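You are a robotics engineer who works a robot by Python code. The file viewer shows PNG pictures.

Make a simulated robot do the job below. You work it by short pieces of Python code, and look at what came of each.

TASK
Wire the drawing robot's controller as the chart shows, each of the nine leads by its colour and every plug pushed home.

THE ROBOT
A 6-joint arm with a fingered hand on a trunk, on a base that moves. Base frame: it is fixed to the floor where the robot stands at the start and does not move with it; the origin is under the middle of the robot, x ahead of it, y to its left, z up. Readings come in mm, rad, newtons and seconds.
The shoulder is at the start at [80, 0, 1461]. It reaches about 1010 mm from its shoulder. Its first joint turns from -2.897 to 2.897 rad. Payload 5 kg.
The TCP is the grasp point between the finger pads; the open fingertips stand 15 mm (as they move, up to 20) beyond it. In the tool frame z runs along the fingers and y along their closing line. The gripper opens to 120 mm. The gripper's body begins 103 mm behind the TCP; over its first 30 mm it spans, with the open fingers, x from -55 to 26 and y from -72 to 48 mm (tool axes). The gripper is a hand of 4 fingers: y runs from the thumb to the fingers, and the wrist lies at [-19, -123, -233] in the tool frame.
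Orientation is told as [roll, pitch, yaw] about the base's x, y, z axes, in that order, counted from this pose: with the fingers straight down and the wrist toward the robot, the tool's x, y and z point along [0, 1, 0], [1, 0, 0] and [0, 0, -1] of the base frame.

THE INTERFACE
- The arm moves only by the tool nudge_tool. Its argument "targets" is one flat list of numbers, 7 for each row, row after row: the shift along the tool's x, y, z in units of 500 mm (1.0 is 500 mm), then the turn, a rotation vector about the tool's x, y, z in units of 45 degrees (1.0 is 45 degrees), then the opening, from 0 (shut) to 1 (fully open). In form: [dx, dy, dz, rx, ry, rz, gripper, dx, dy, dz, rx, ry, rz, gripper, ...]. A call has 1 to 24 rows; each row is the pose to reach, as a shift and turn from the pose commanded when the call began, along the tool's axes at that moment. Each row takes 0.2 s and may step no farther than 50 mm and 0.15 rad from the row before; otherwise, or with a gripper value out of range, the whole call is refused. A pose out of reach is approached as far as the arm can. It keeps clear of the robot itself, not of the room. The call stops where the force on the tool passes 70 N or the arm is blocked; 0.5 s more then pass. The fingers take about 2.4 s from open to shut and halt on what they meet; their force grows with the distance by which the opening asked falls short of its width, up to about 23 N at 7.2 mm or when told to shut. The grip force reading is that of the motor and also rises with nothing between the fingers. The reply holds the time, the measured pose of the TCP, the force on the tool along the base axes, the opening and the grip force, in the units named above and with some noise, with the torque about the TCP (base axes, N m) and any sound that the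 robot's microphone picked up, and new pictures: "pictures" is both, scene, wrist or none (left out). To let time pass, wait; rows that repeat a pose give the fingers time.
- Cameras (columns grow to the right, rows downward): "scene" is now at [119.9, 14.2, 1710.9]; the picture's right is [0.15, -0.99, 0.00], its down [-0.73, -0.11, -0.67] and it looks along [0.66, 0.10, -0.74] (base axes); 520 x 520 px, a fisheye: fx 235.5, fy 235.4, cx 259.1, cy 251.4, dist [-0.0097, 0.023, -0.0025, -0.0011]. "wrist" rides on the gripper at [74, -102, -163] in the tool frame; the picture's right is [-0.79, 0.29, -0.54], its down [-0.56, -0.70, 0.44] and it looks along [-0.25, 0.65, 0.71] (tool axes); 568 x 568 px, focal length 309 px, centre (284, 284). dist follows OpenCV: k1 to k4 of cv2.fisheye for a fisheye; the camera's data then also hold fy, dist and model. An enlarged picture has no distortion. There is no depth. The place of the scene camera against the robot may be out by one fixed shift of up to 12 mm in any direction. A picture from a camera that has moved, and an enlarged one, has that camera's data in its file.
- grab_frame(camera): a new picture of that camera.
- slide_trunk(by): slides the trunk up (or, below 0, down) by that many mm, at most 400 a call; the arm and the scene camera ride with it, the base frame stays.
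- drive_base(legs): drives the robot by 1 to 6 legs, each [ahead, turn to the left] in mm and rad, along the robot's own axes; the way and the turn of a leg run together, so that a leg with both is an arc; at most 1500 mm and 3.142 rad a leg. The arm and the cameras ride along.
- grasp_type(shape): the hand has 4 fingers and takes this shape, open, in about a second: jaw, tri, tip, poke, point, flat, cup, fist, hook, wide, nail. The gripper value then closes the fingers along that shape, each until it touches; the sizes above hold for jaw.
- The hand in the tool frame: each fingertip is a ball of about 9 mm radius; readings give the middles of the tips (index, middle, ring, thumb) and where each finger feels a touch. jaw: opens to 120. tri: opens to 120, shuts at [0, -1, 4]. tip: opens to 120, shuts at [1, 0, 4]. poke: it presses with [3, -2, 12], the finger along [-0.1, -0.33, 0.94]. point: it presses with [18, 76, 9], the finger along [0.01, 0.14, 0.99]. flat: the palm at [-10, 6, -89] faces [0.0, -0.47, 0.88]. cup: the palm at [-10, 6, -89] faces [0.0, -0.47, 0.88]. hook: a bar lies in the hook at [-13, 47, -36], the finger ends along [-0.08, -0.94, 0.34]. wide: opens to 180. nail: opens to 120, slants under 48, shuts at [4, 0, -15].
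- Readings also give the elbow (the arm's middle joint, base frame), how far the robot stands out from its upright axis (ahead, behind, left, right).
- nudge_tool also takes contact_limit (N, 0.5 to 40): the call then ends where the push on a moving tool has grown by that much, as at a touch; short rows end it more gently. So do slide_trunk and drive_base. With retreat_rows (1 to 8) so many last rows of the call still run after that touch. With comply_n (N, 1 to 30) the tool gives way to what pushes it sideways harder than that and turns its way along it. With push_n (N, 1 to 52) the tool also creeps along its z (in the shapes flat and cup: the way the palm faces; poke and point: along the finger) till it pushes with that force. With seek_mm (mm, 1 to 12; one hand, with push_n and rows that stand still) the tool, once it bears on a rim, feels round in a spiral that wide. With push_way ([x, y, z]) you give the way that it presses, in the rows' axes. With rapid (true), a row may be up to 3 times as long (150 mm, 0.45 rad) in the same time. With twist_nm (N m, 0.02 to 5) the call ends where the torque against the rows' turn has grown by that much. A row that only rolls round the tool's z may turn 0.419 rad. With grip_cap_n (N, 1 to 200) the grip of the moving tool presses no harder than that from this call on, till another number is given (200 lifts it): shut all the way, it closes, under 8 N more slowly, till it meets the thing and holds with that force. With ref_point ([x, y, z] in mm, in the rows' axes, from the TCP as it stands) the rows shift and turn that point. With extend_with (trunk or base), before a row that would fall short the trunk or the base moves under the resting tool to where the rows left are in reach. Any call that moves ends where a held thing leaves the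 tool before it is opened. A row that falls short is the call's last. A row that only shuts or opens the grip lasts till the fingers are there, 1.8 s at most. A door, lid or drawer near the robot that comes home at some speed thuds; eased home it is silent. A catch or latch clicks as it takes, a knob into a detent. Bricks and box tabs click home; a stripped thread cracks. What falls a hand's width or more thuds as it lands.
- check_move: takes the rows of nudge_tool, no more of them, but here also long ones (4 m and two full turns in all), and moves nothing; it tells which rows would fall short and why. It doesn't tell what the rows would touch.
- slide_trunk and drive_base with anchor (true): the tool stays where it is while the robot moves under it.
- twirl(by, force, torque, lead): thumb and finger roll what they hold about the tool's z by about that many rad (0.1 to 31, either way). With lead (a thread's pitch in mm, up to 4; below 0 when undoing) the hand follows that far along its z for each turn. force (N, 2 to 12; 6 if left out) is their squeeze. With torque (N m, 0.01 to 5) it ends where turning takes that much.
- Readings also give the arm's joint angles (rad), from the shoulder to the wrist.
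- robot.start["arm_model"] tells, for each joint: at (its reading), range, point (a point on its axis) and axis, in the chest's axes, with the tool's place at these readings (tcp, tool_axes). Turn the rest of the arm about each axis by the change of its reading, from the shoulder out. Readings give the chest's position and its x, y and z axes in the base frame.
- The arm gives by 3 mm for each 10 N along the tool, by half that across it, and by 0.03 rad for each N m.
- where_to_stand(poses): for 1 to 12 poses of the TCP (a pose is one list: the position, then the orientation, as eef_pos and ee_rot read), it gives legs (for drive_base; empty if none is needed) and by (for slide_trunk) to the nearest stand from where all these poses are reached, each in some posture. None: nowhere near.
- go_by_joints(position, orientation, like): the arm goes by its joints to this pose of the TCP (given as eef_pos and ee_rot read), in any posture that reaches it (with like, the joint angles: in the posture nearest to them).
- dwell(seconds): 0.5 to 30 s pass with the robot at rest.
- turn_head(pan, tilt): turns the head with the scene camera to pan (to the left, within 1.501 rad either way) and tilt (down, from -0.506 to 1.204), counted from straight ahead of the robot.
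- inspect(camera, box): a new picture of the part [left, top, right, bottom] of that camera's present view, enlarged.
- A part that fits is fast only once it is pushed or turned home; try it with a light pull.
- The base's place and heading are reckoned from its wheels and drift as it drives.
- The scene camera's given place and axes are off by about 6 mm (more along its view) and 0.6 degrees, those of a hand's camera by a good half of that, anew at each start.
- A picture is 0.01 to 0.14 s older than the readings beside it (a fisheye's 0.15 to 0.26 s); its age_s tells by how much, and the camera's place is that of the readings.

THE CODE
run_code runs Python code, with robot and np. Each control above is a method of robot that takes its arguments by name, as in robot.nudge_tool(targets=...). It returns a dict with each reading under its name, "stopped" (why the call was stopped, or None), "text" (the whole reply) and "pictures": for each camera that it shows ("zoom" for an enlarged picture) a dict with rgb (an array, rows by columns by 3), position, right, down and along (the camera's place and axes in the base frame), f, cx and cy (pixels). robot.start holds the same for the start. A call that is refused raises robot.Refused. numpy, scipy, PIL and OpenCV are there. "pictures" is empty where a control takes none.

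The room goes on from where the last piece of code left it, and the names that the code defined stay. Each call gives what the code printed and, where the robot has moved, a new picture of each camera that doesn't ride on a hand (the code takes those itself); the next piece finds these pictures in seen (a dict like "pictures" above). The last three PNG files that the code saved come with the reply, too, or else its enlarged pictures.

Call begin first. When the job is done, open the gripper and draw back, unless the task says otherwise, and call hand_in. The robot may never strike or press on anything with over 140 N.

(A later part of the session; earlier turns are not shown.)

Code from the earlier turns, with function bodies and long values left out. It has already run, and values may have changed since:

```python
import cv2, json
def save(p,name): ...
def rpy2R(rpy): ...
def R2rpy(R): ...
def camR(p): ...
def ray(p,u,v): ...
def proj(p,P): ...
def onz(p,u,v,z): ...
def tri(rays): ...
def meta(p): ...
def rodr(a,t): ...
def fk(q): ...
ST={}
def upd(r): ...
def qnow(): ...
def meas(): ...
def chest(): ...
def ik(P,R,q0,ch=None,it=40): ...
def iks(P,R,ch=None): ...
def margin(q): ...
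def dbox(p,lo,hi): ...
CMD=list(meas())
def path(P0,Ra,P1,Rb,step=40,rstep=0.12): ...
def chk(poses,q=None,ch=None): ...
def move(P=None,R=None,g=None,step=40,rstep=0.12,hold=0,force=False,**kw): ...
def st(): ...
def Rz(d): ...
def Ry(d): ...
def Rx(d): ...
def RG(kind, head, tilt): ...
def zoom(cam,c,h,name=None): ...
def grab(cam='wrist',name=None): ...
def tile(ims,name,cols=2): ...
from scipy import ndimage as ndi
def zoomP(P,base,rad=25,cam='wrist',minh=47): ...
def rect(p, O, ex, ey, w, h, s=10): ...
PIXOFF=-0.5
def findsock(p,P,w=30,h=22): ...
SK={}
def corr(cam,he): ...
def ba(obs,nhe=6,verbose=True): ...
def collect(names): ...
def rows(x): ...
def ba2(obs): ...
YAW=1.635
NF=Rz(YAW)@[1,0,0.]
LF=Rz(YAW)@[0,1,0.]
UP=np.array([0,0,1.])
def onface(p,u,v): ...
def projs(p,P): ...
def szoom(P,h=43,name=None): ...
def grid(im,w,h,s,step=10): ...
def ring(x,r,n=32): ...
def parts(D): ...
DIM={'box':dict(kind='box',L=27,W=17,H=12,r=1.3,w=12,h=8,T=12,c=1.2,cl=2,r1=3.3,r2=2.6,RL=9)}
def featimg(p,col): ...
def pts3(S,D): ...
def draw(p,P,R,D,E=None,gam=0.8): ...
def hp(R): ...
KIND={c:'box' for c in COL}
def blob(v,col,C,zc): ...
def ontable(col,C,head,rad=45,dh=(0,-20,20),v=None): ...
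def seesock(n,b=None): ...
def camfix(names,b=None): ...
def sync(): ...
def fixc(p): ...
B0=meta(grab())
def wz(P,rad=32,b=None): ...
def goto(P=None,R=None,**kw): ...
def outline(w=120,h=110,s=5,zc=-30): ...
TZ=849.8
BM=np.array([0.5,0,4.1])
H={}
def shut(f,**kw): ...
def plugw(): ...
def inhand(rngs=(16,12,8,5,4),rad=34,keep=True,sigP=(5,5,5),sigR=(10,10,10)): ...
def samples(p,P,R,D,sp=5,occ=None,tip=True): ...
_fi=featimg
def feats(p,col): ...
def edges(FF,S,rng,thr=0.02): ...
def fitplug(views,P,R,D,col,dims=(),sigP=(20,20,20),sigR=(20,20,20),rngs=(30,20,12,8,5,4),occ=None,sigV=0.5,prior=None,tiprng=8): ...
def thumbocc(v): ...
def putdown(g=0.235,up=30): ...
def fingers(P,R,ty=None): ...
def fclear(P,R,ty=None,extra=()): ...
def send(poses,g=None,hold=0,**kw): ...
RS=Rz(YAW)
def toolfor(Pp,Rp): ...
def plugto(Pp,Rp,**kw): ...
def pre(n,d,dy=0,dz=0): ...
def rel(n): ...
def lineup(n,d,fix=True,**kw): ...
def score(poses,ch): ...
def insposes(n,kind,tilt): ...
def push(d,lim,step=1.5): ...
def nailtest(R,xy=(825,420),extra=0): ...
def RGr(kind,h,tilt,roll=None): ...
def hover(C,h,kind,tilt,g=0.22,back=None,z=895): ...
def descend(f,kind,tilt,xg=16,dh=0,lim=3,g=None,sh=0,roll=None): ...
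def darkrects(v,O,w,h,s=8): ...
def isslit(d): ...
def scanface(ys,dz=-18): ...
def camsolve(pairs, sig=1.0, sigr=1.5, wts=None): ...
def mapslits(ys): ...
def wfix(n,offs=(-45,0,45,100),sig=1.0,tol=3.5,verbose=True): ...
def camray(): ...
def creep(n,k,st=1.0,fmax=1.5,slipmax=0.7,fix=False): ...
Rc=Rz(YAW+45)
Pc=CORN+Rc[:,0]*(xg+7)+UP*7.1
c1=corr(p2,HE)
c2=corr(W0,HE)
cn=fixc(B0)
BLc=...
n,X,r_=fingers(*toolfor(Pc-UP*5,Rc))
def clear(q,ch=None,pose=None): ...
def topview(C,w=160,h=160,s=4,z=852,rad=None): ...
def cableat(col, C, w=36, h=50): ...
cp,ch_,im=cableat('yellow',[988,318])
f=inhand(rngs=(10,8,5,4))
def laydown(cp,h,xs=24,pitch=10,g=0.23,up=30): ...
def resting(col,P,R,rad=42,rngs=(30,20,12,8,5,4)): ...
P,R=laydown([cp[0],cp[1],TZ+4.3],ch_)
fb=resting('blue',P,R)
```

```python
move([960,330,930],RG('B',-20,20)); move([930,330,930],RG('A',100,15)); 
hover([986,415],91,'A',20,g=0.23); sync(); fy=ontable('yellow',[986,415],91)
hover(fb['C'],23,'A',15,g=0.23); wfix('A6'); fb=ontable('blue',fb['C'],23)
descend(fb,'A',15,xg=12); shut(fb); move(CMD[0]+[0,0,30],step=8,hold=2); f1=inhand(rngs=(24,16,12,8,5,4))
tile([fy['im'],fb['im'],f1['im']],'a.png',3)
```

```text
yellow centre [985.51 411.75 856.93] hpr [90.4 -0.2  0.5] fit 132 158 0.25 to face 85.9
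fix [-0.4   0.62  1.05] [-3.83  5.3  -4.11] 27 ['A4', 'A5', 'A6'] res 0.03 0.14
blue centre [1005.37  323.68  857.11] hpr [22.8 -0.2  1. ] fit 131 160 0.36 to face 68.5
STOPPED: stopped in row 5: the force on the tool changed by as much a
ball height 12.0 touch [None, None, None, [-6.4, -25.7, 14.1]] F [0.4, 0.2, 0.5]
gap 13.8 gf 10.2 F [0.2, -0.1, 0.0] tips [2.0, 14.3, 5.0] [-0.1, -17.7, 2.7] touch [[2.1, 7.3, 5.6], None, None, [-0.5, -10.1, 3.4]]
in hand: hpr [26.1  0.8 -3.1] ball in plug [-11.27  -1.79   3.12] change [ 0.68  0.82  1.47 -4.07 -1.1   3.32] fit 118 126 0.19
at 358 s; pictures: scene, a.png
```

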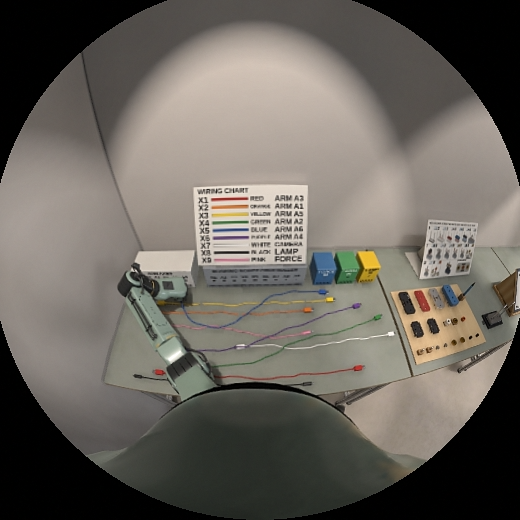

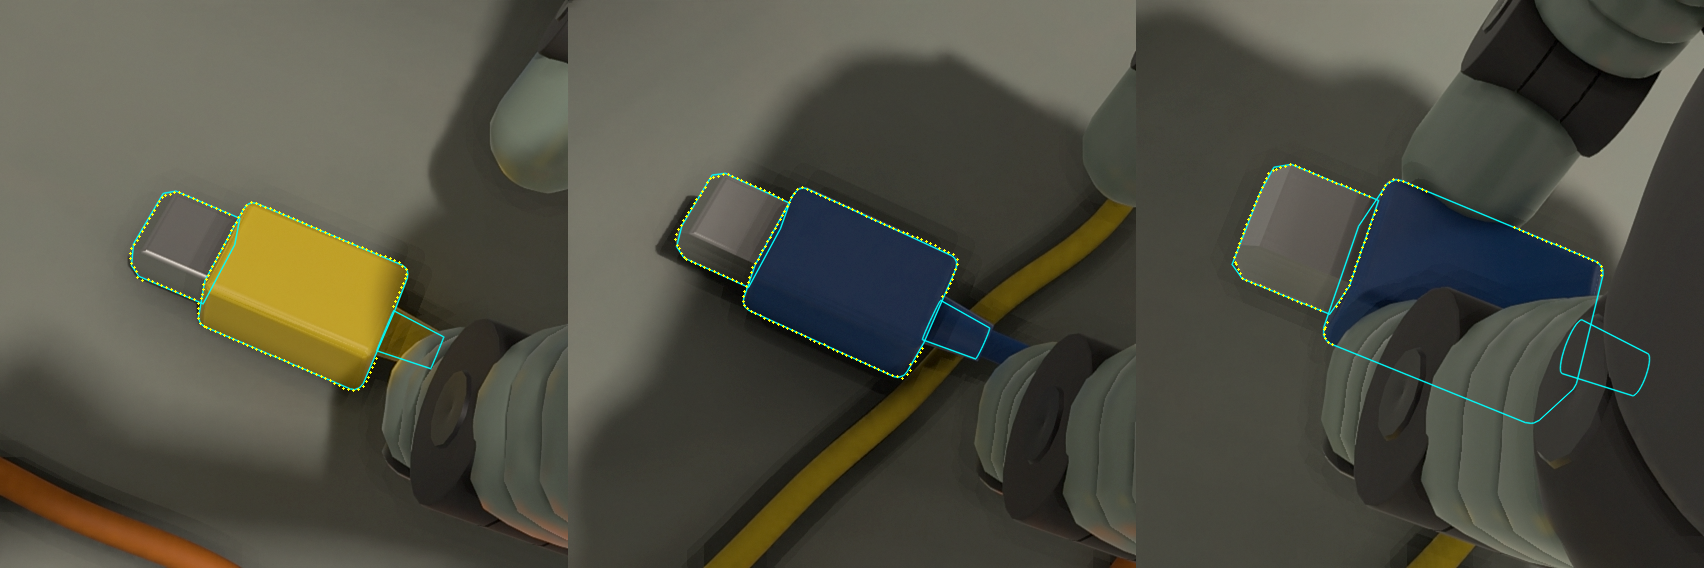

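```python
def ballmid():
    ft=np.array(ST['fingertips']); return np.array([0.8,(ft[0,1]+ft[3,1])/2,4.0])
def seat(C,h,top,kind,tilt,xg=16,zg=0.0,cap=1.5,roll=None,dh=None):
    D=DIM[KIND[H['col']]]; Rp=Rz(h); x0=-(H['R'].T@(BM-H['P']))[0]
    Pp=np.array([C[0],C[1],top+D['H']/2])+Rp[:,0]*(xg+x0)/2
    plugto(Pp+UP*16,Rp,step=15,rstep=0.08); plugto(Pp+UP*3.5,Rp,step=5)
    r=move(CMD[0]-UP*7,contact_limit=2.0,step=1); dz=plugw()[0][2]-Pp[2]; print('rest',round(dz,1),r['contact_force'],r.get('touch'))
    a=inhand(rngs=(10,6,4),keep=False)['im']
    roll=(-3 if kind=='A' else 3) if roll is None else roll; dh=(-3 if kind=='A' else -3) if dh is None else dh
    P,R=plugw(); Pp=np.array([P[0],P[1],Pp[2]+np.clip(dz+0.7,-1,1)])
    Rt=RGr(kind,h+dh,tilt,roll); Tt=Pp+Rp@[-xg,0,zg]-Rt@ballmid()
    r=move(hold=4,grip_cap_n=cap); print('eased',r['finger_gap'],r['gripper_force'],r['contact_force'])
    r=move(Tt,Rt,step=1.0,rstep=0.04,contact_limit=9,hold=2); print('slid',r['finger_gap'],r['gripper_force'],r['contact_force'],r.get('touch'))
    H.update(P=CMD[1].T@(Pp-CMD[0]),R=CMD[1].T@Rp); b=wz(Pp-Rp[:,0]*8,34)
    r=move(hold=8,grip_cap_n=200); print('tight',r['finger_gap'],r['gripper_force'],r['contact_force'],r.get('touch'))
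    move(CMD[0]+UP*25,step=6,hold=2); f=inhand(rngs=(24,16,12,8,5,4)); print(ST['finger_gap'],ST['gripper_force'])
    return [a,b,f['im']]
plugto([1000,380,900],Rz(60),step=15,rstep=0.08)
ims=seat(fy['C'],fy['h'],TZ+14.15,'A',33); tile(ims,'a.png',3)
```

```text
STOPPED: stopped in row 6: the force on the tool changed by as much a
rest 0.8 [-0.1, 0.5, 1.3] [[1.7, 6.8, 5.1], None, None, [1.4, -9.9, 2.7]]
in hand: hpr [88.4  1.8  0.2] ball in plug [-11.58  -2.24   2.92] change [ 0.48  0.54  0.14  0.17 -1.53 -2.11] fit 115 118 0.18
eased 12.2 1.9 [-0.7, 0.0, 0.6]
slid 13.6 1.3 [0.4, -0.2, 0.8] [[2.0, 7.1, 5.4], None, None, [0.7, -9.3, 3.6]]
tight 13.3 9.9 [-0.1, 0.0, -0.4] [[2.3, 6.9, 4.7], None, None, [0.3, -9.8, 3.8]]
in hand: hpr [91.1  0.1 -2.6] ball in plug [-11.7   -0.8    2.22] change [-4.62 -1.52 -2.39 -2.62 -0.1   0.67] fit 119 126 0.12
12.4 10.2
at 372 s; pictures: scene, a.png
```

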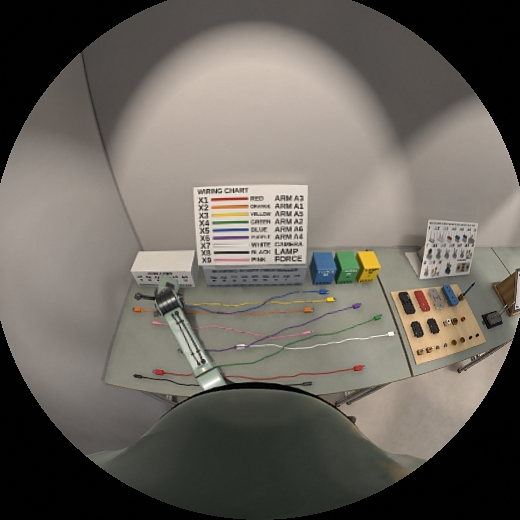

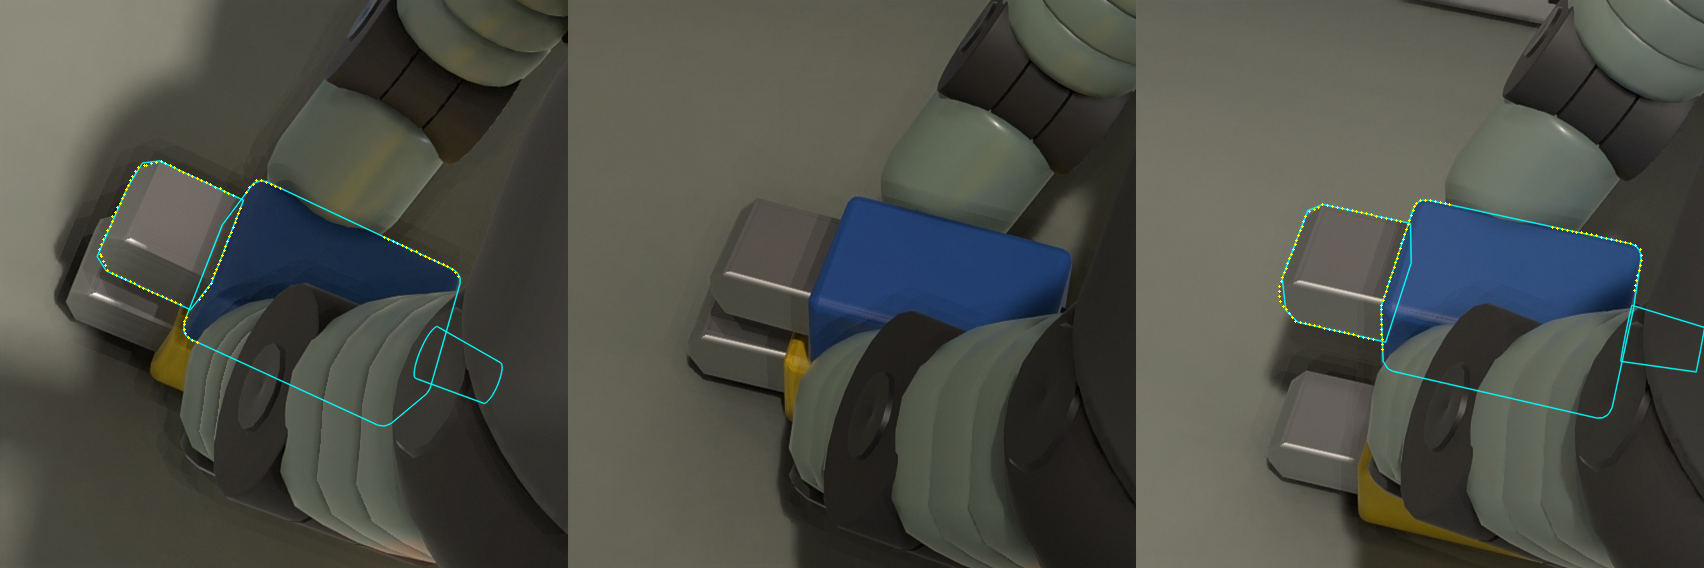

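```python
def feats(p,col):
    raw=np.asarray(p['rgb']).astype(np.float32); im=cv2.GaussianBlur(raw,(0,0),1.0); lg=np.log(im+10); m=lg.mean(2,keepdims=True)
    return _fi(p,col),(m+(lg-m)*3).astype(np.float32),cv2.GaussianBlur(raw,(0,0),0.7)
_edges=edges; REFINE=[1.0]
def edges(FF,S,rng,thr=0.02):
    S,U=_edges(FF[:2],S,rng,thr)
    if len(S)==0 or rng>6 or not REFINE[0]: return S,U
    d=np.arange(-4,4.01,.25); n=S[:,6:8]; t=np.c_[-n[:,1],n[:,0]]; V=0
    for a in(-1.5,0,1.5):
        X=(U[:,0:1]+a*t[:,0:1]+n[:,0:1]*d+PIXOFF).astype(np.float32);Y=(U[:,1:2]+a*t[:,1:2]+n[:,1:2]*d+PIXOFF).astype(np.float32)
        V=V+cv2.remap(FF[2],X,Y,cv2.INTER_LINEAR,borderMode=cv2.BORDER_REPLICATE)/3
    V=(V/255)**REFINE[0]; c=len(d)//2; dv=V[:,c+9:c+13].mean(1)-V[:,c-12:c-8].mean(1); k=np.linalg.norm(dv,axis=1)
    g=ndi.gaussian_filter1d(np.gradient((V*dv[:,None]).sum(2),axis=1),2,axis=1); g=np.maximum(g,0)**2*(np.abs(d)<=2.5)
    off=(g*d).sum(1)/(g.sum(1)+1e-20); ok=k>0.015**REFINE[0]
    return S[ok],(U+n*off[:,None])[ok]
import io,contextlib
def quiet(fn,*a,**k):
    with contextlib.redirect_stdout(io.StringIO()): return fn(*a,**k)
VV=[]
for P_,h_ in [([1000,400,905],70),([1000,360,915],40),([1000,330,905],20),(pre('A6',45),YAW),(pre('A6',30),YAW),(pre('A6',15),YAW)]:
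    plugto(P_,Rz(h_),step=15,rstep=0.08,hold=3); P,R=plugw(); v=wz(P-R[:,0]*8,34); occ=thumbocc(v); VV.append((v,P,R,occ,CMD[0].copy(),CMD[1].copy(),ST['fingertips']))
for rf in (0,1.0,2.2):
    REFINE[0]=rf; print('refine',rf)
    for v,P,R,occ,c0,c1_,ft in VV:
        f=fitplug([v],P,R,DIM['box'],'blue',sigP=(5,5,5),sigR=(10,10,10),rngs=(12,8,5,4,4),occ=occ)
        print(R.T@(f['P']+f['R'][:,0]*12.7-P)-[12.7,0,0],f['x'][3:6],f['good'],f['n'],round(f['med'],2),ft[0][1]+ft[3][1])
REFINE[0]=1.0
tile([v[0] for v in VV],'a.png',3)
```

```text
refine 0
[ 0.59 -1.19 -0.23] [ 2.11 -0.94 -1.2 ] 113 118 0.25 -2.6999999999999993
[ 0.61 -0.77  0.26] [ 1.35 -2.2  -0.41] 117 121 0.24 -2.6999999999999993
[ 0.64 -0.91  0.04] [ 1.16 -1.99 -0.69] 116 121 0.17 -2.6999999999999993
[ 0.62 -0.79  0.18] [ 0.66 -1.96 -0.62] 115 123 0.14 -2.6999999999999993
[ 0.62 -0.81  0.07] [ 0.52 -1.84 -0.58] 117 122 0.15 -2.6999999999999993
[ 0.59 -0.82  0.35] [ 0.83 -2.13 -0.32] 116 117 0.18 -2.6999999999999993
refine 1.0
[ 0.58 -1.2  -0.28] [ 1.29 -0.77 -1.31] 110 117 0.26 -2.6999999999999993
[ 0.55 -0.83  0.12] [ 1.18 -1.36 -0.75] 115 121 0.2 -2.6999999999999993
[ 0.44 -0.55  0.57] [-0.21 -1.09 -1.  ] 113 121 0.18 -2.6999999999999993
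[ 0.5  -0.61  0.42] [-0.11 -1.11 -0.9 ] 117 123 0.13 -2.6999999999999993
[ 0.45 -0.48  0.57] [-0.23 -1.04 -0.87] 117 125 0.18 -2.6999999999999993
[ 0.43 -0.47  0.89] [ 0.41 -1.53 -0.51] 118 121 0.18 -2.6999999999999993
refine 2.2
[ 0.56 -0.99  0.13] [ 1.25 -1.49 -0.99] 109 119 0.29 -2.6999999999999993
[ 0.51 -0.67  0.4 ] [ 3.69 -2.17 -0.15] 107 121 0.15 -2.6999999999999993
[ 0.39 -0.28  1.02] [-0.64 -1.56 -0.68] 111 126 0.26 -2.6999999999999993
[ 0.44 -0.38  0.81] [ 0.31 -1.45 -0.67] 115 125 0.17 -2.6999999999999993
[ 0.39 -0.2   1.04] [-0.38 -1.52 -0.55] 111 127 0.26 -2.6999999999999993
[ 0.36 -0.18  1.36] [ 0.59 -2.05 -0.15] 111 126 0.24 -2.6999999999999993
at 382 s; pictures: scene, a.png
```

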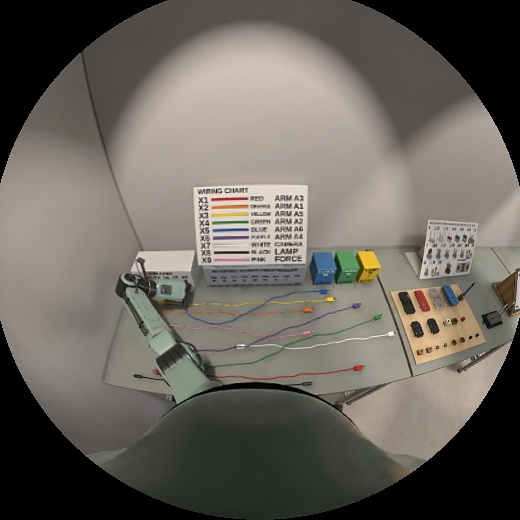

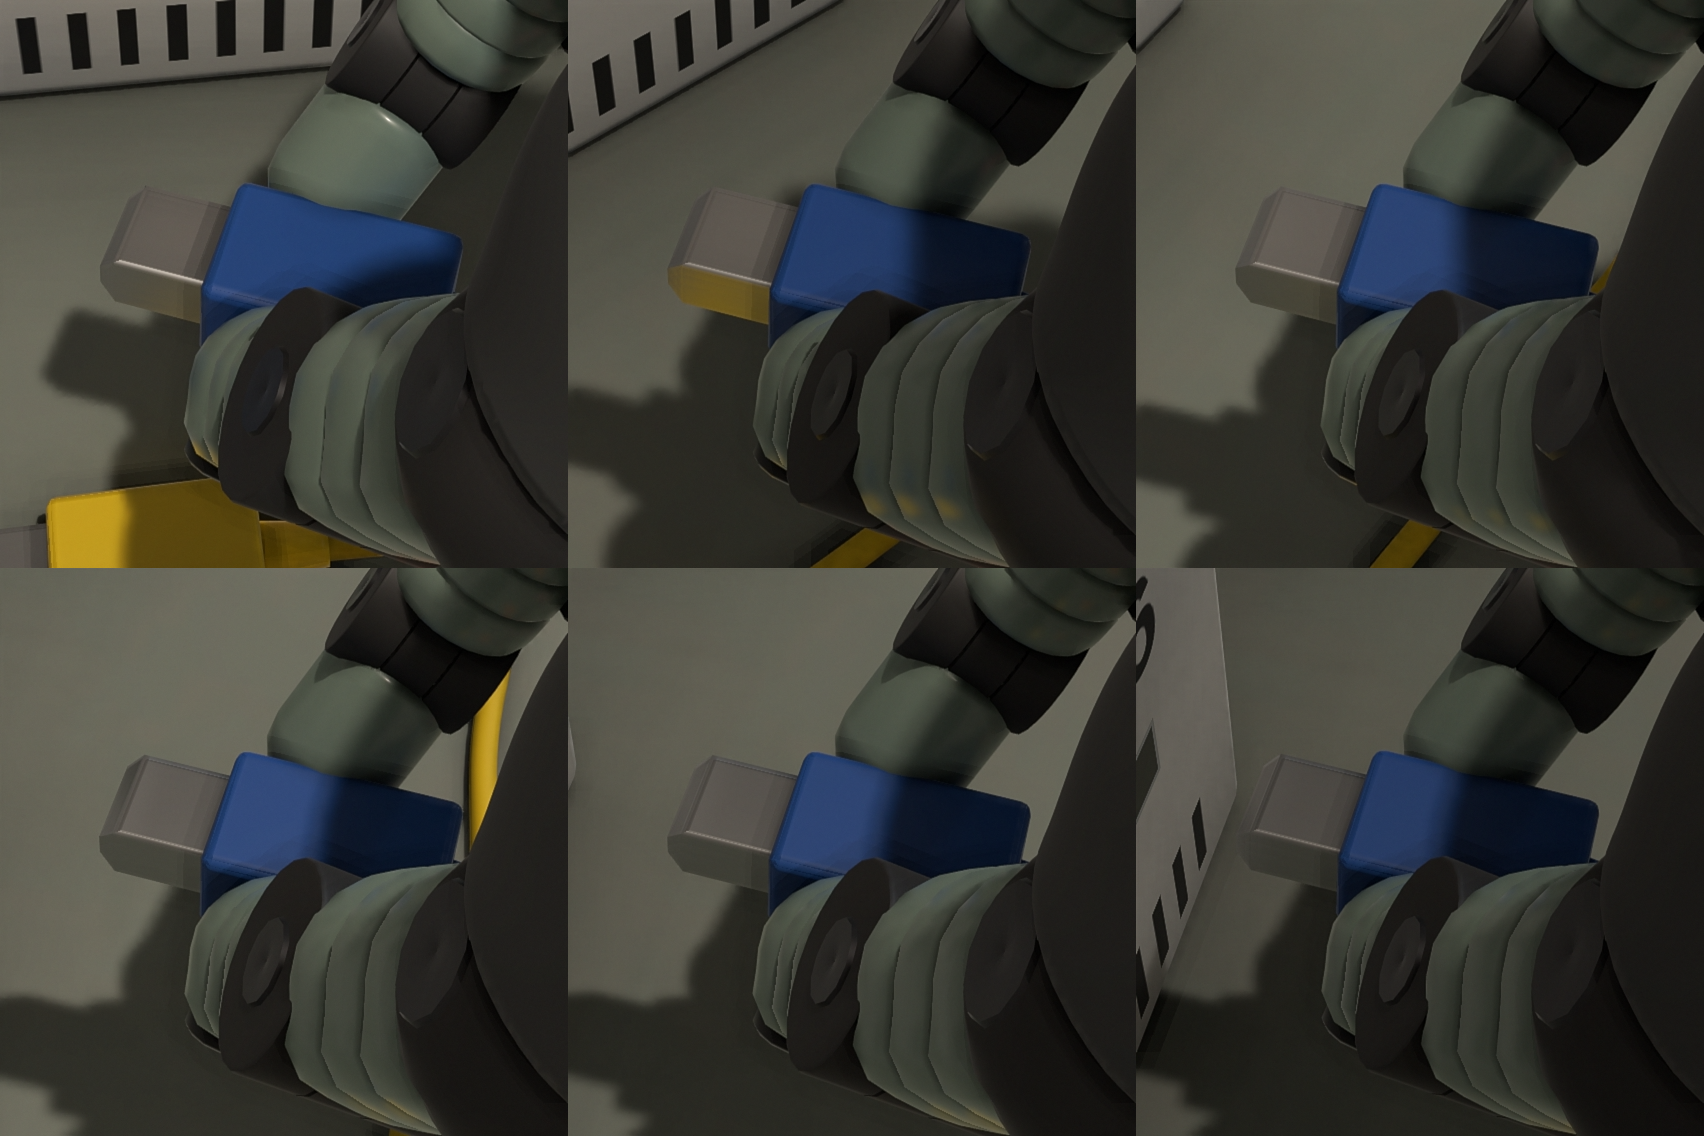

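```python
REFINE[0]=0
wfix('A6'); f1=inhand(rngs=(10,6,4)); rel('A6')
plugto(pre('A6',3),RS,step=5,hold=3); wfix('A6'); f2=inhand(rngs=(10,6,4),keep=False); rel('A6')
plugto(pre('A6',1.2),RS,step=5,hold=3); wfix('A6'); rel('A6')
ims=creep('A6',7,st=0.8,fix=True,fmax=1.5,slipmax=0.9)
tile([f2['im'],ims[0],ims[-1]],'a.png',3)
```

```text
fix [-0.06 -0.01  0.2 ] [-6.78 10.66 -1.94] 26 ['A4', 'A5', 'A6'] res 0.04 0.14
in hand: hpr [1.2 1.5 0.2] ball in plug [-12.19  -0.16   2.72] change [ 0.59 -0.61 -0.56  0.6  -2.09 -0.34] fit 117 118 0.2
tip vs A6 [-14.55  -0.87   0.32] hpr [-0.5  1.5  0.2]
fix [ 0.54 -0.23  0.56] [-3.82 -1.03  0.5 ] 23 ['A4', 'A5'] res 0.03 0.2
in hand: hpr [1.7 0.1 0.4] ball in plug [-12.17  -0.13   2.75] change [-0.01  0.   -0.03  0.66 -0.06  0.04] fit 119 124 0.16
tip vs A6 [-2.47 -0.26  0.59] hpr [ 0.   0.1 -0.2]
fix [-0.15 -0.19  0.39] [-3.57 -0.92  0.78] 23 ['A4', 'A5'] res 0.04 0.23
tip vs A6 [-1.35 -0.19  0.41] hpr [ 0.   0.  -0.2]
cmd tip [-0.24  0.01  0.18] seen [-0.23 -0.14  0.27] chg [ 0.  -0.1 -0.1 -1.4 -0.4 -0.1] F [-0.17  0.15 -0.32] gap 13.9 62
cmd tip [-0.22  0.03  0.2 ] seen [-0.2  -0.11  0.32] chg [ 0.  -0.1 -0.1 -1.  -0.5 -0. ] F [ 0.19  0.   -0.34] gap 13.9 62
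cmd tip [0.83 0.13 0.96] seen [0.87 0.05 1.14] chg [ 0.  -0.1 -0.1  0.9 -0.7  0.1] F [ 0.06 -0.02 -0.04] gap 13.9 59
cmd tip [1.89 0.33 0.63] seen [ 1.49 -0.37  0.35] chg [-0.3 -1.5  1.4  0.8  3.6  1.7] F [-0.2   0.41 -0.61] gap 13.9 44
at 390 s; pictures: scene, a.png
```

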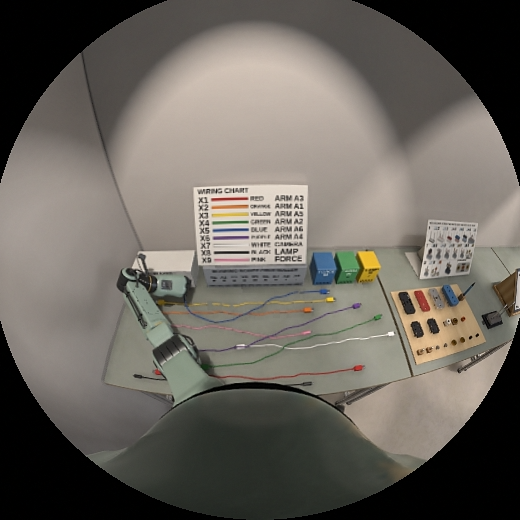

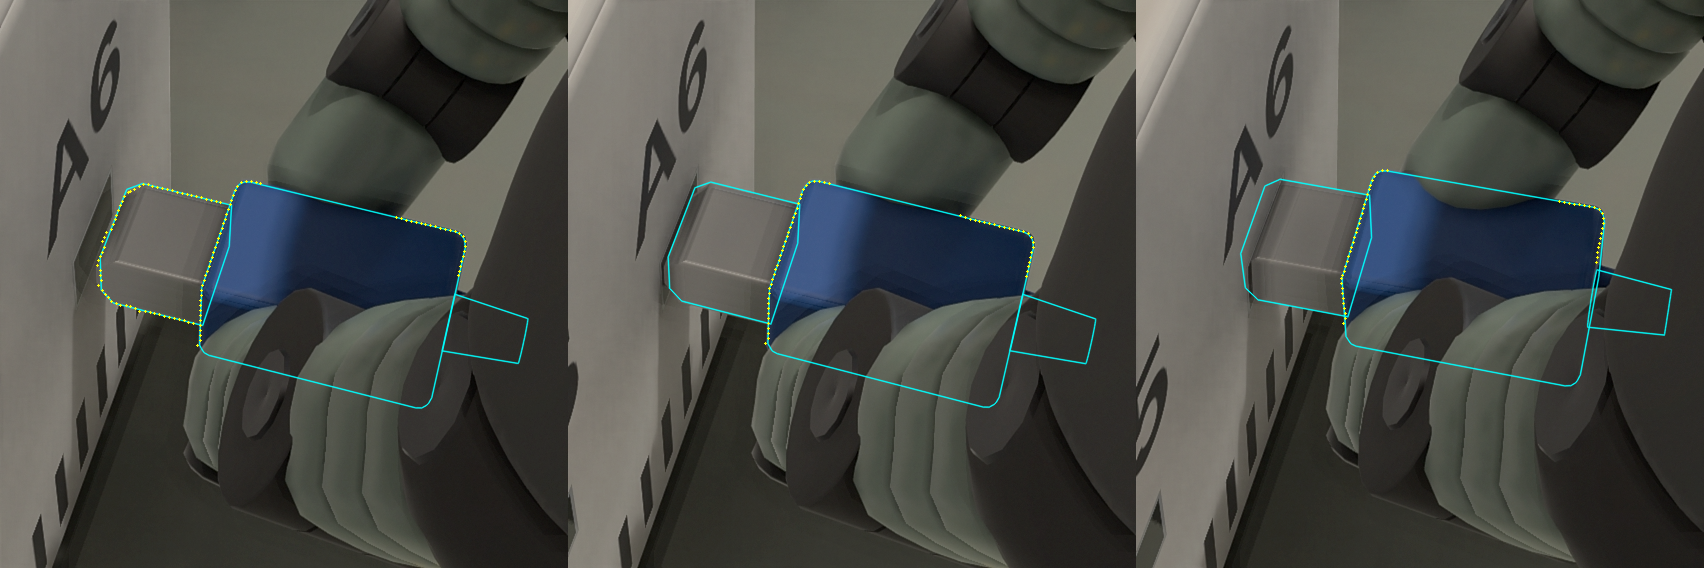

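```python
r=upd(robot.dwell(seconds=1.0)); print(r['text']); st()
P,R=plugw(); a=wz(P+R[:,0]*8,18); b=zoom('wrist',proj(fixc(B0),P+R[:,0]*6),28)
f=inhand(rngs=(16,10,6,4),keep=False)
g=lambda v:(255*(np.asarray(v['rgb'])/255.)**0.6).astype(np.uint8)
tile([g(b),f['im'],szoom(P,30)],'a.png',3)
```

```text
time_s: 393.8
eef_pos: [1048.7, 305.9, 905.9]
ee_rot: [0.545, -0.018, -1.597]
contact_force: [-0.6, -0.2, 0.6]
mean force: [-0.29, 0.48, -0.03]
torque: [-0.03, -0.02, 0.03]
finger_gap: 13.9
gripper_force: 10.3
shape: tip
fingertips: [[2.3, 11.2, 3.1], [-10.6, -3.1, -69.6], [-33.6, -6.4, -76.5], [1.0, -15.6, 3.2]]
touch: [[2.3, 9.5, 4.3], -, -, [0.8, -7.4, 3.3]]
joint angles: [-0.763, 0.693, 0.0, 0.937, -0.831, -1.756, 2.436]
elbow: [664.7, 200.0, 1113.1]
trunk travel left (down, up): [-679.0, 161.0]
robot x, y, heading: [376.7, -3.0, 0.005]
stands out: [687.0, 296.0, 504.0, 338.0]
chest position: [379.4, -1.4, 1400.2]
chest axes: [[1.0, 0.0017, -0.0001], [-0.0017, 1.0, -0.0002], [0.0001, 0.0002, 1.0]]
head pan, tilt: [0.002, 0.798]
t 393.8 pos [1048.7  305.9  905.9] dP [-0.19 -1.12 -0.56] dR [ 0.28 -0.44  0.11] F [-0.6, -0.2, 0.6] gap 13.9 gf 10.3 q [-0.76  0.69  0.94 -0.83 -1.76  2.44]
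in hand: hpr [ 3.  -3.2 -0.1] ball in plug [-11.99   2.05   3.16] change [-0.33 -2.25 -0.33  0.11  3.28  1.29] fit 108 113 0.25
at 395 s; pictures: scene, a.png
```

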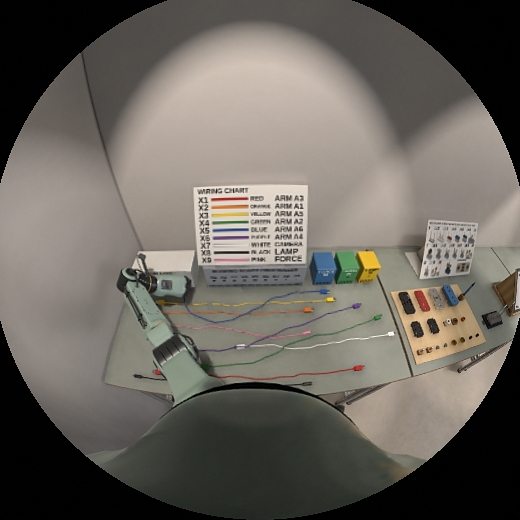

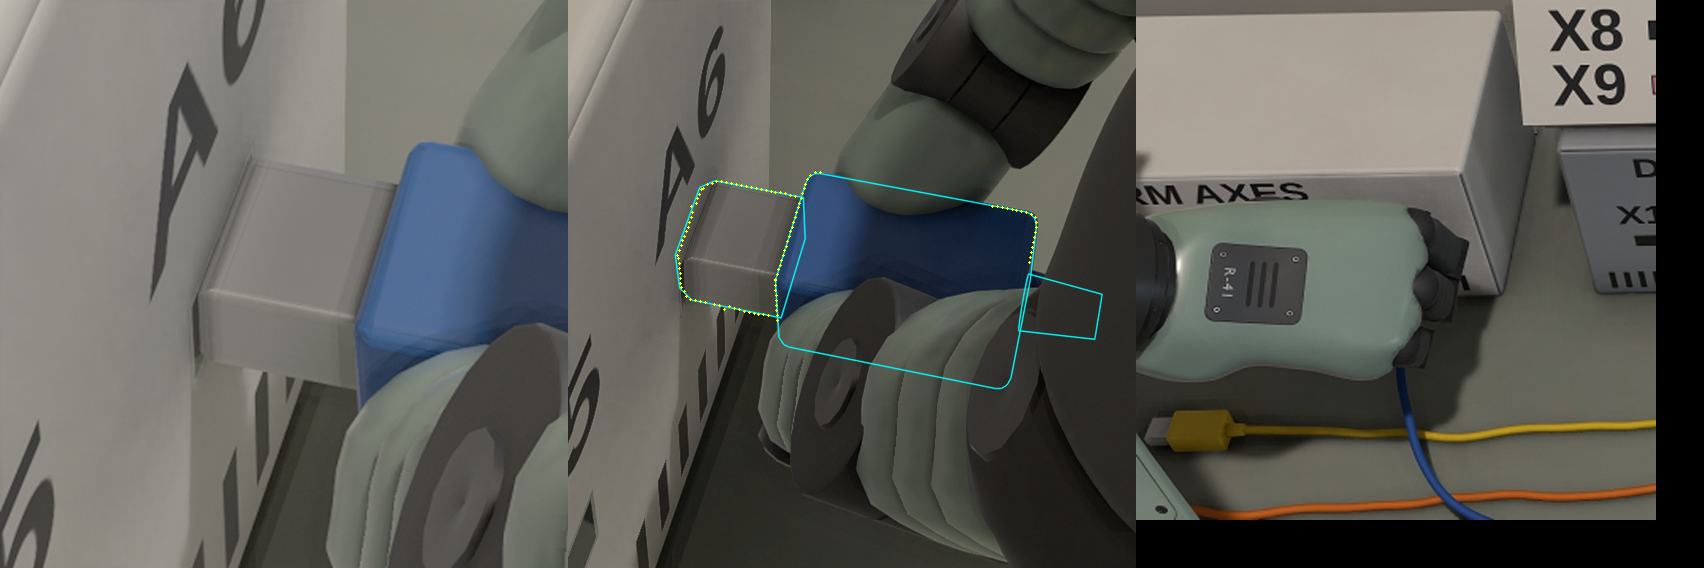

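```python
f=inhand(rngs=(10,6,4))
def advance(n,k,st=1.0,fmax=6,lag=3.0):
    ims=[]; c0=None
    for i in range(k):
        r=move(CMD[0]+NF*st,hold=4); F=RS.T@np.array(r.get('mean force',r['contact_force']))
        col=H['col'];D=DIM[KIND[col]]; P,R=plugw(); v=wz(P-R[:,0]*8,34); cr=camray()
        f=fitplug([v],P,R,D,col,sigP=(3,3,3),sigR=(3 if D['kind']=='box' else .01,3,3),rngs=(16,10,6,4),occ=thumbocc(v),tiprng=0,prior=lambda P2,R2:((P2-P)@cr)/0.3)
        t=RS.T@(f['P']+f['R'][:,0]*D['T']-SK[n]); ims.append(draw(v,f['P'],f['R'],D,f['E'][0])); c=(RS.T@(P+R[:,0]*D['T']-SK[n]))[0]
        print('cmd %.1f'%c,'seen',t,'hpr',hp(RS.T@f['R']),'F',F,'gap',r['finger_gap'],r['gripper_force'],f['good'])
        if abs(F[0])>fmax or c-t[0]>lag: break
    return ims
ims=advance('A6',8,fmax=4,lag=2.5); tile([ims[0],ims[len(ims)//2],ims[-1]],'a.png',3)
```

```text
in hand: hpr [ 2.9 -2.6 -0.1] ball in plug [-11.81   1.74   3.17] change [-0.49 -1.94 -0.35  0.1   2.66  1.17] fit 108 112 0.19
cmd 2.4 seen [ 2.45 -1.12 -0.77] hpr [ 1.6 -1.4  0.2] F [-0.2   0.47  0.19] gap 13.9 10.2 52
cmd 3.4 seen [ 3.11 -1.02 -0.78] hpr [ 1.9 -1.  -1. ] F [-0.74  0.07  0.15] gap 13.9 10.8 51
cmd 4.4 seen [ 3.94 -0.84 -0.9 ] hpr [ 2.  -1.  -0.7] F [-0.63  0.42  0.33] gap 13.9 10.2 47
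cmd 5.4 seen [ 4.72 -1.02 -0.76] hpr [ 1.6 -0.5 -0.3] F [-1.69 -0.05  0.29] gap 13.9 10.5 49
cmd 6.4 seen [ 5.42 -0.85 -0.82] hpr [ 1.7 -0.7 -0.1] F [-1.42  0.52 -0.2 ] gap 13.9 10.2 45
cmd 7.4 seen [ 5.75 -0.78 -1.42] hpr [ 1.8 -2.6  0.6] F [-2.3   0.13  0.04] gap 11.0 17.0 42
cmd 8.4 seen [ 5.75 -0.38 -1.99] hpr [ 0.6 -2.7  0.9] F [-2.99 -0.33 -0.39] gap 11.1 20.7 37
at 408 s; pictures: scene, a.png
```

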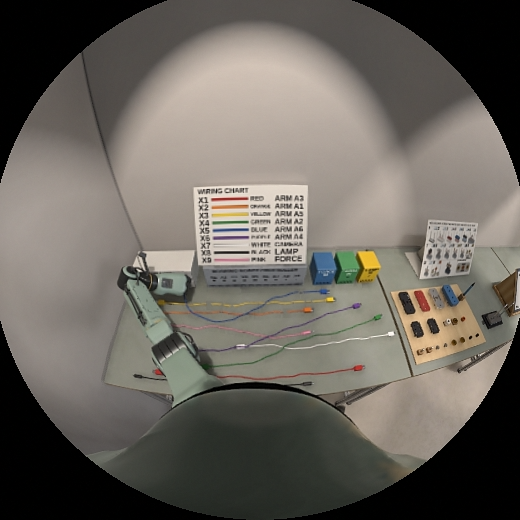

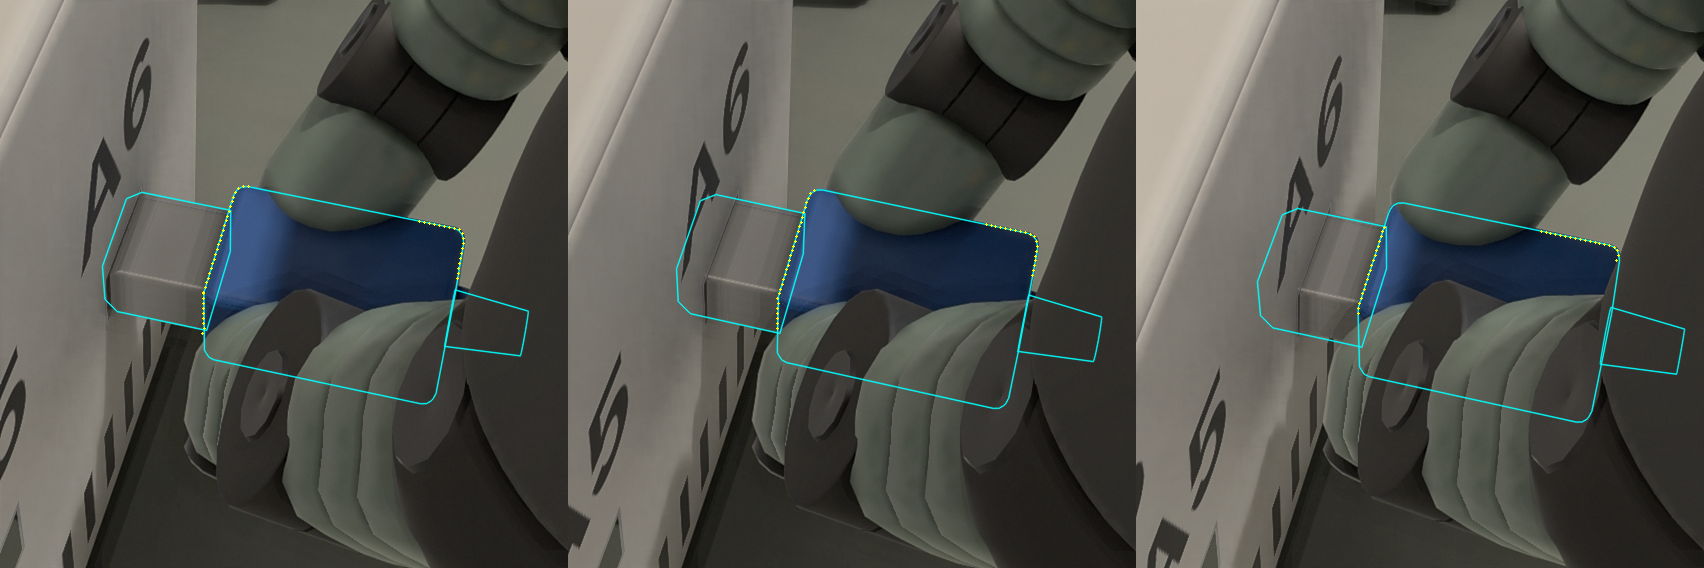

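```python
H['P']=H['P']+CMD[1].T@(-NF*2.6)+CMD[1].T@np.array([0,0.3,-0.8])
ims=advance('A6',3,fmax=8,lag=2.8); print(ST['fingertips'],ST.get('touch')); tile([ims[0],ims[len(ims)//2],ims[-1]],'a.png',3)
```

```text
cmd 6.8 seen [ 7.12 -1.16 -1.94] hpr [-2.1 -2.8  1.2] F [-3.54  2.5  -0.57] gap 10.2 22.6 35
cmd 7.8 seen [ 7.94 -1.35 -1.97] hpr [-2.3 -2.9  0.3] F [-5.63  1.91  0.62] gap 10.2 23.6 36
cmd 8.8 seen [ 8.72 -1.3  -2.08] hpr [-2.1 -3.1  0.2] F [-7.9   2.13  0.93] gap 10.2 23.3 35
[[3.1, 11.9, 5.2], [-10.6, -3.1, -69.6], [-33.3, -4.9, -77.7], [1.0, -14.9, 2.4]] [[2.4, 9.0, 3.6], None, None, [1.3, -7.8, 2.9]]
at 412 s; pictures: scene, a.png
```

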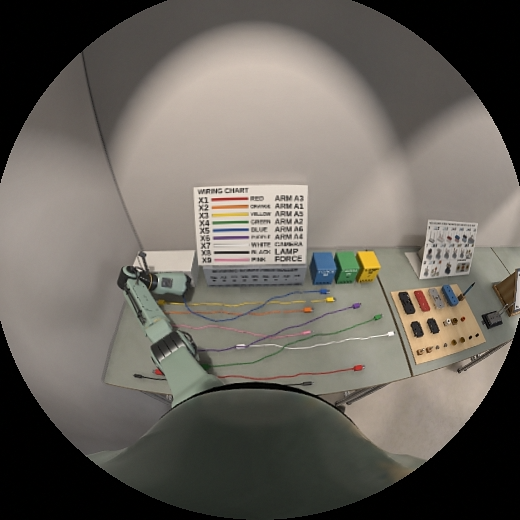

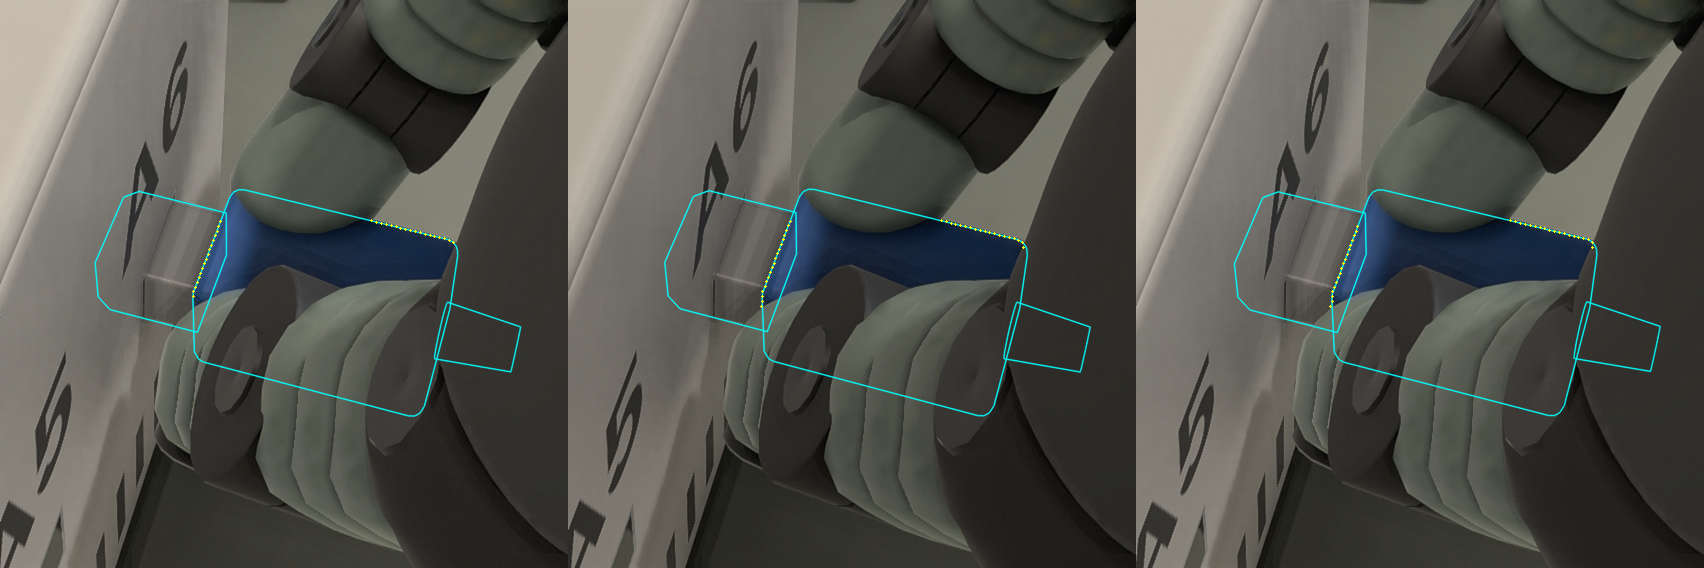

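```python
def depth(n,rngs=(16,10,6,4)):
    sync(); wfix(n,offs=(-45,0,45),verbose=False)
    col=H['col'];D=DIM[KIND[col]]; P,R=plugw(); v=wz(P-R[:,0]*8,34)
    x=(P-SK[n])@NF; P0=SK[n]+NF*x
    f=fitplug([v],P0,RS,D,col,sigP=(4,.5,.5),sigR=(2 if D['kind']=='box' else .01,2,2),rngs=rngs,occ=thumbocc(v),tiprng=0)
    H.update(P=CMD[1].T@(f['P']-CMD[0]),R=CMD[1].T@f['R']); f['im']=draw(v,f['P'],f['R'],D,f['E'][0]); f['gap']=-(f['P']-SK[n])@NF; return f
def press(n,k,st=1.0,fmax=15,kl=0.25,stop=0.4):
    ims=[]; F=RS.T@np.array(ST.get('mean force',ST['contact_force']))
    for i in range(k):
        r=move(CMD[0]+RS@np.r_[st,np.clip(F[1:]*kl,-.8,.8)],hold=4,force=True); F=RS.T@np.array(r.get('mean force',r['contact_force']))
        f=depth(n); ims.append(f['im'])
        print('gap to face %.1f'%f['gap'],'ball',(f['R'].T@(CMD[0]+CMD[1]@BM-f['P'])).round(1),'hpr',hp(RS.T@f['R']),'F',F,'grip',r['finger_gap'],r['gripper_force'],f['good'],'touch',[None if t is None else 1 for t in r.get('touch',[])])
        if abs(F[0])>fmax or f['gap']<stop: break
    return ims
H['P']=H['P']+CMD[1].T@(NF*0)
ims=press('A6',6,fmax=15); tile([ims[0],ims[len(ims)//2],ims[-1]],'a.png',3)
```

```text
gap to face 6.2 ball [-9.1  1.2  4.8] hpr [-1.6 -2.7  0.1] F [-8.05  0.59  1.  ] grip 10.2 23.1 33 touch [1, None, None, 1]
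NO FIX
gap to face 6.9 ball [-8.7  0.8  4.1] hpr [-1.7 -2.5  0.2] F [-9.34 -0.09  1.16] grip 10.2 23.2 36 touch [1, None, None, 1]
gap to face 5.8 ball [-8.6  1.   4.6] hpr [-0.7 -3.  -0. ] F [-9.48  0.95  1.07] grip 10.2 23.0 36 touch [1, None, None, 1]
gap to face 5.5 ball [-8.6  1.4  5. ] hpr [-0.9 -3.3 -0.4] F [-10.56   0.4    0.77] grip 10.2 23.1 35 touch [1, None, None, 1]
gap to face 5.0 ball [-8.4  1.3  5. ] hpr [-1.3 -3.1 -0.3] F [-11.32  -0.11   0.72] grip 10.2 23.0 33 touch [1, None, None, 1]
gap to face 4.9 ball [-8.3  1.4  5.3] hpr [-0.9 -3.5 -0.3] F [-12.15  -0.05   0.04] grip 10.2 22.7 34 touch [1, None, None, 1]
at 418 s; pictures: scene, a.png
```

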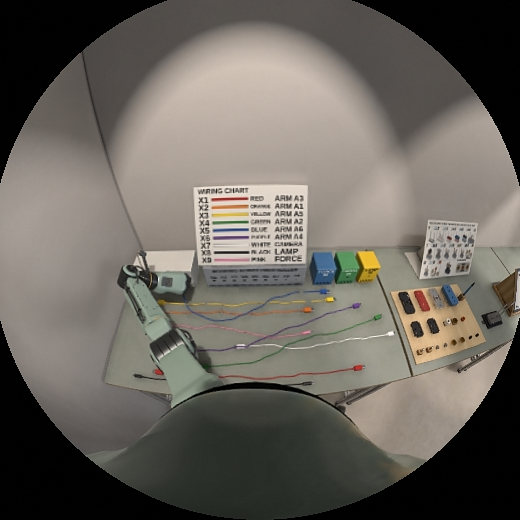

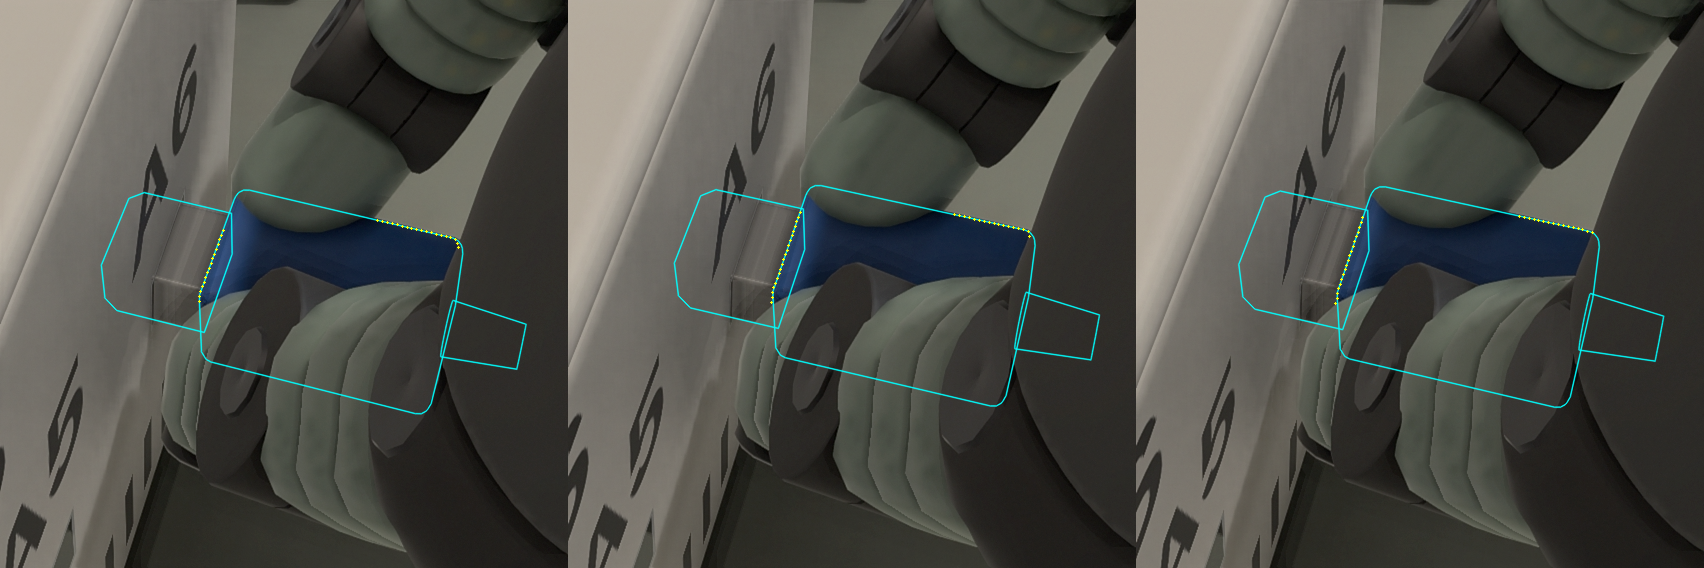

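```python
def unload(k=8,tol=1.0):
    for i in range(k):
        F=np.array(ST.get('mean force',ST['contact_force']))
        if np.linalg.norm(F)<tol: break
        move(CMD[0]+np.clip(F*0.4,-3,3),hold=3,force=True)
    print('unloaded',ST.get('mean force'))
unload()
move(g=0.22,hold=5,force=True); sync()
move(CMD[0]-NF*10-UP*0,step=4,hold=2,force=True); f1=None
H.update(P=CMD[1].T@(SK['A6']-NF*5-CMD[0]),R=CMD[1].T@RS); f1=depth('A6'); print(f1['gap'],hp(RS.T@f1['R']),RS.T@(f1['P']-SK['A6']),f1['good'],f1['n'])
tile([f1['im'],grab()],'a.png')
```

```text
unloaded [0.58, 0.4, -0.31]
5.105896385871826 [-3.3 -0.4  0.5] [-5.11  0.15 -0.04] 106 117
at 425 s; pictures: scene, a.png
```

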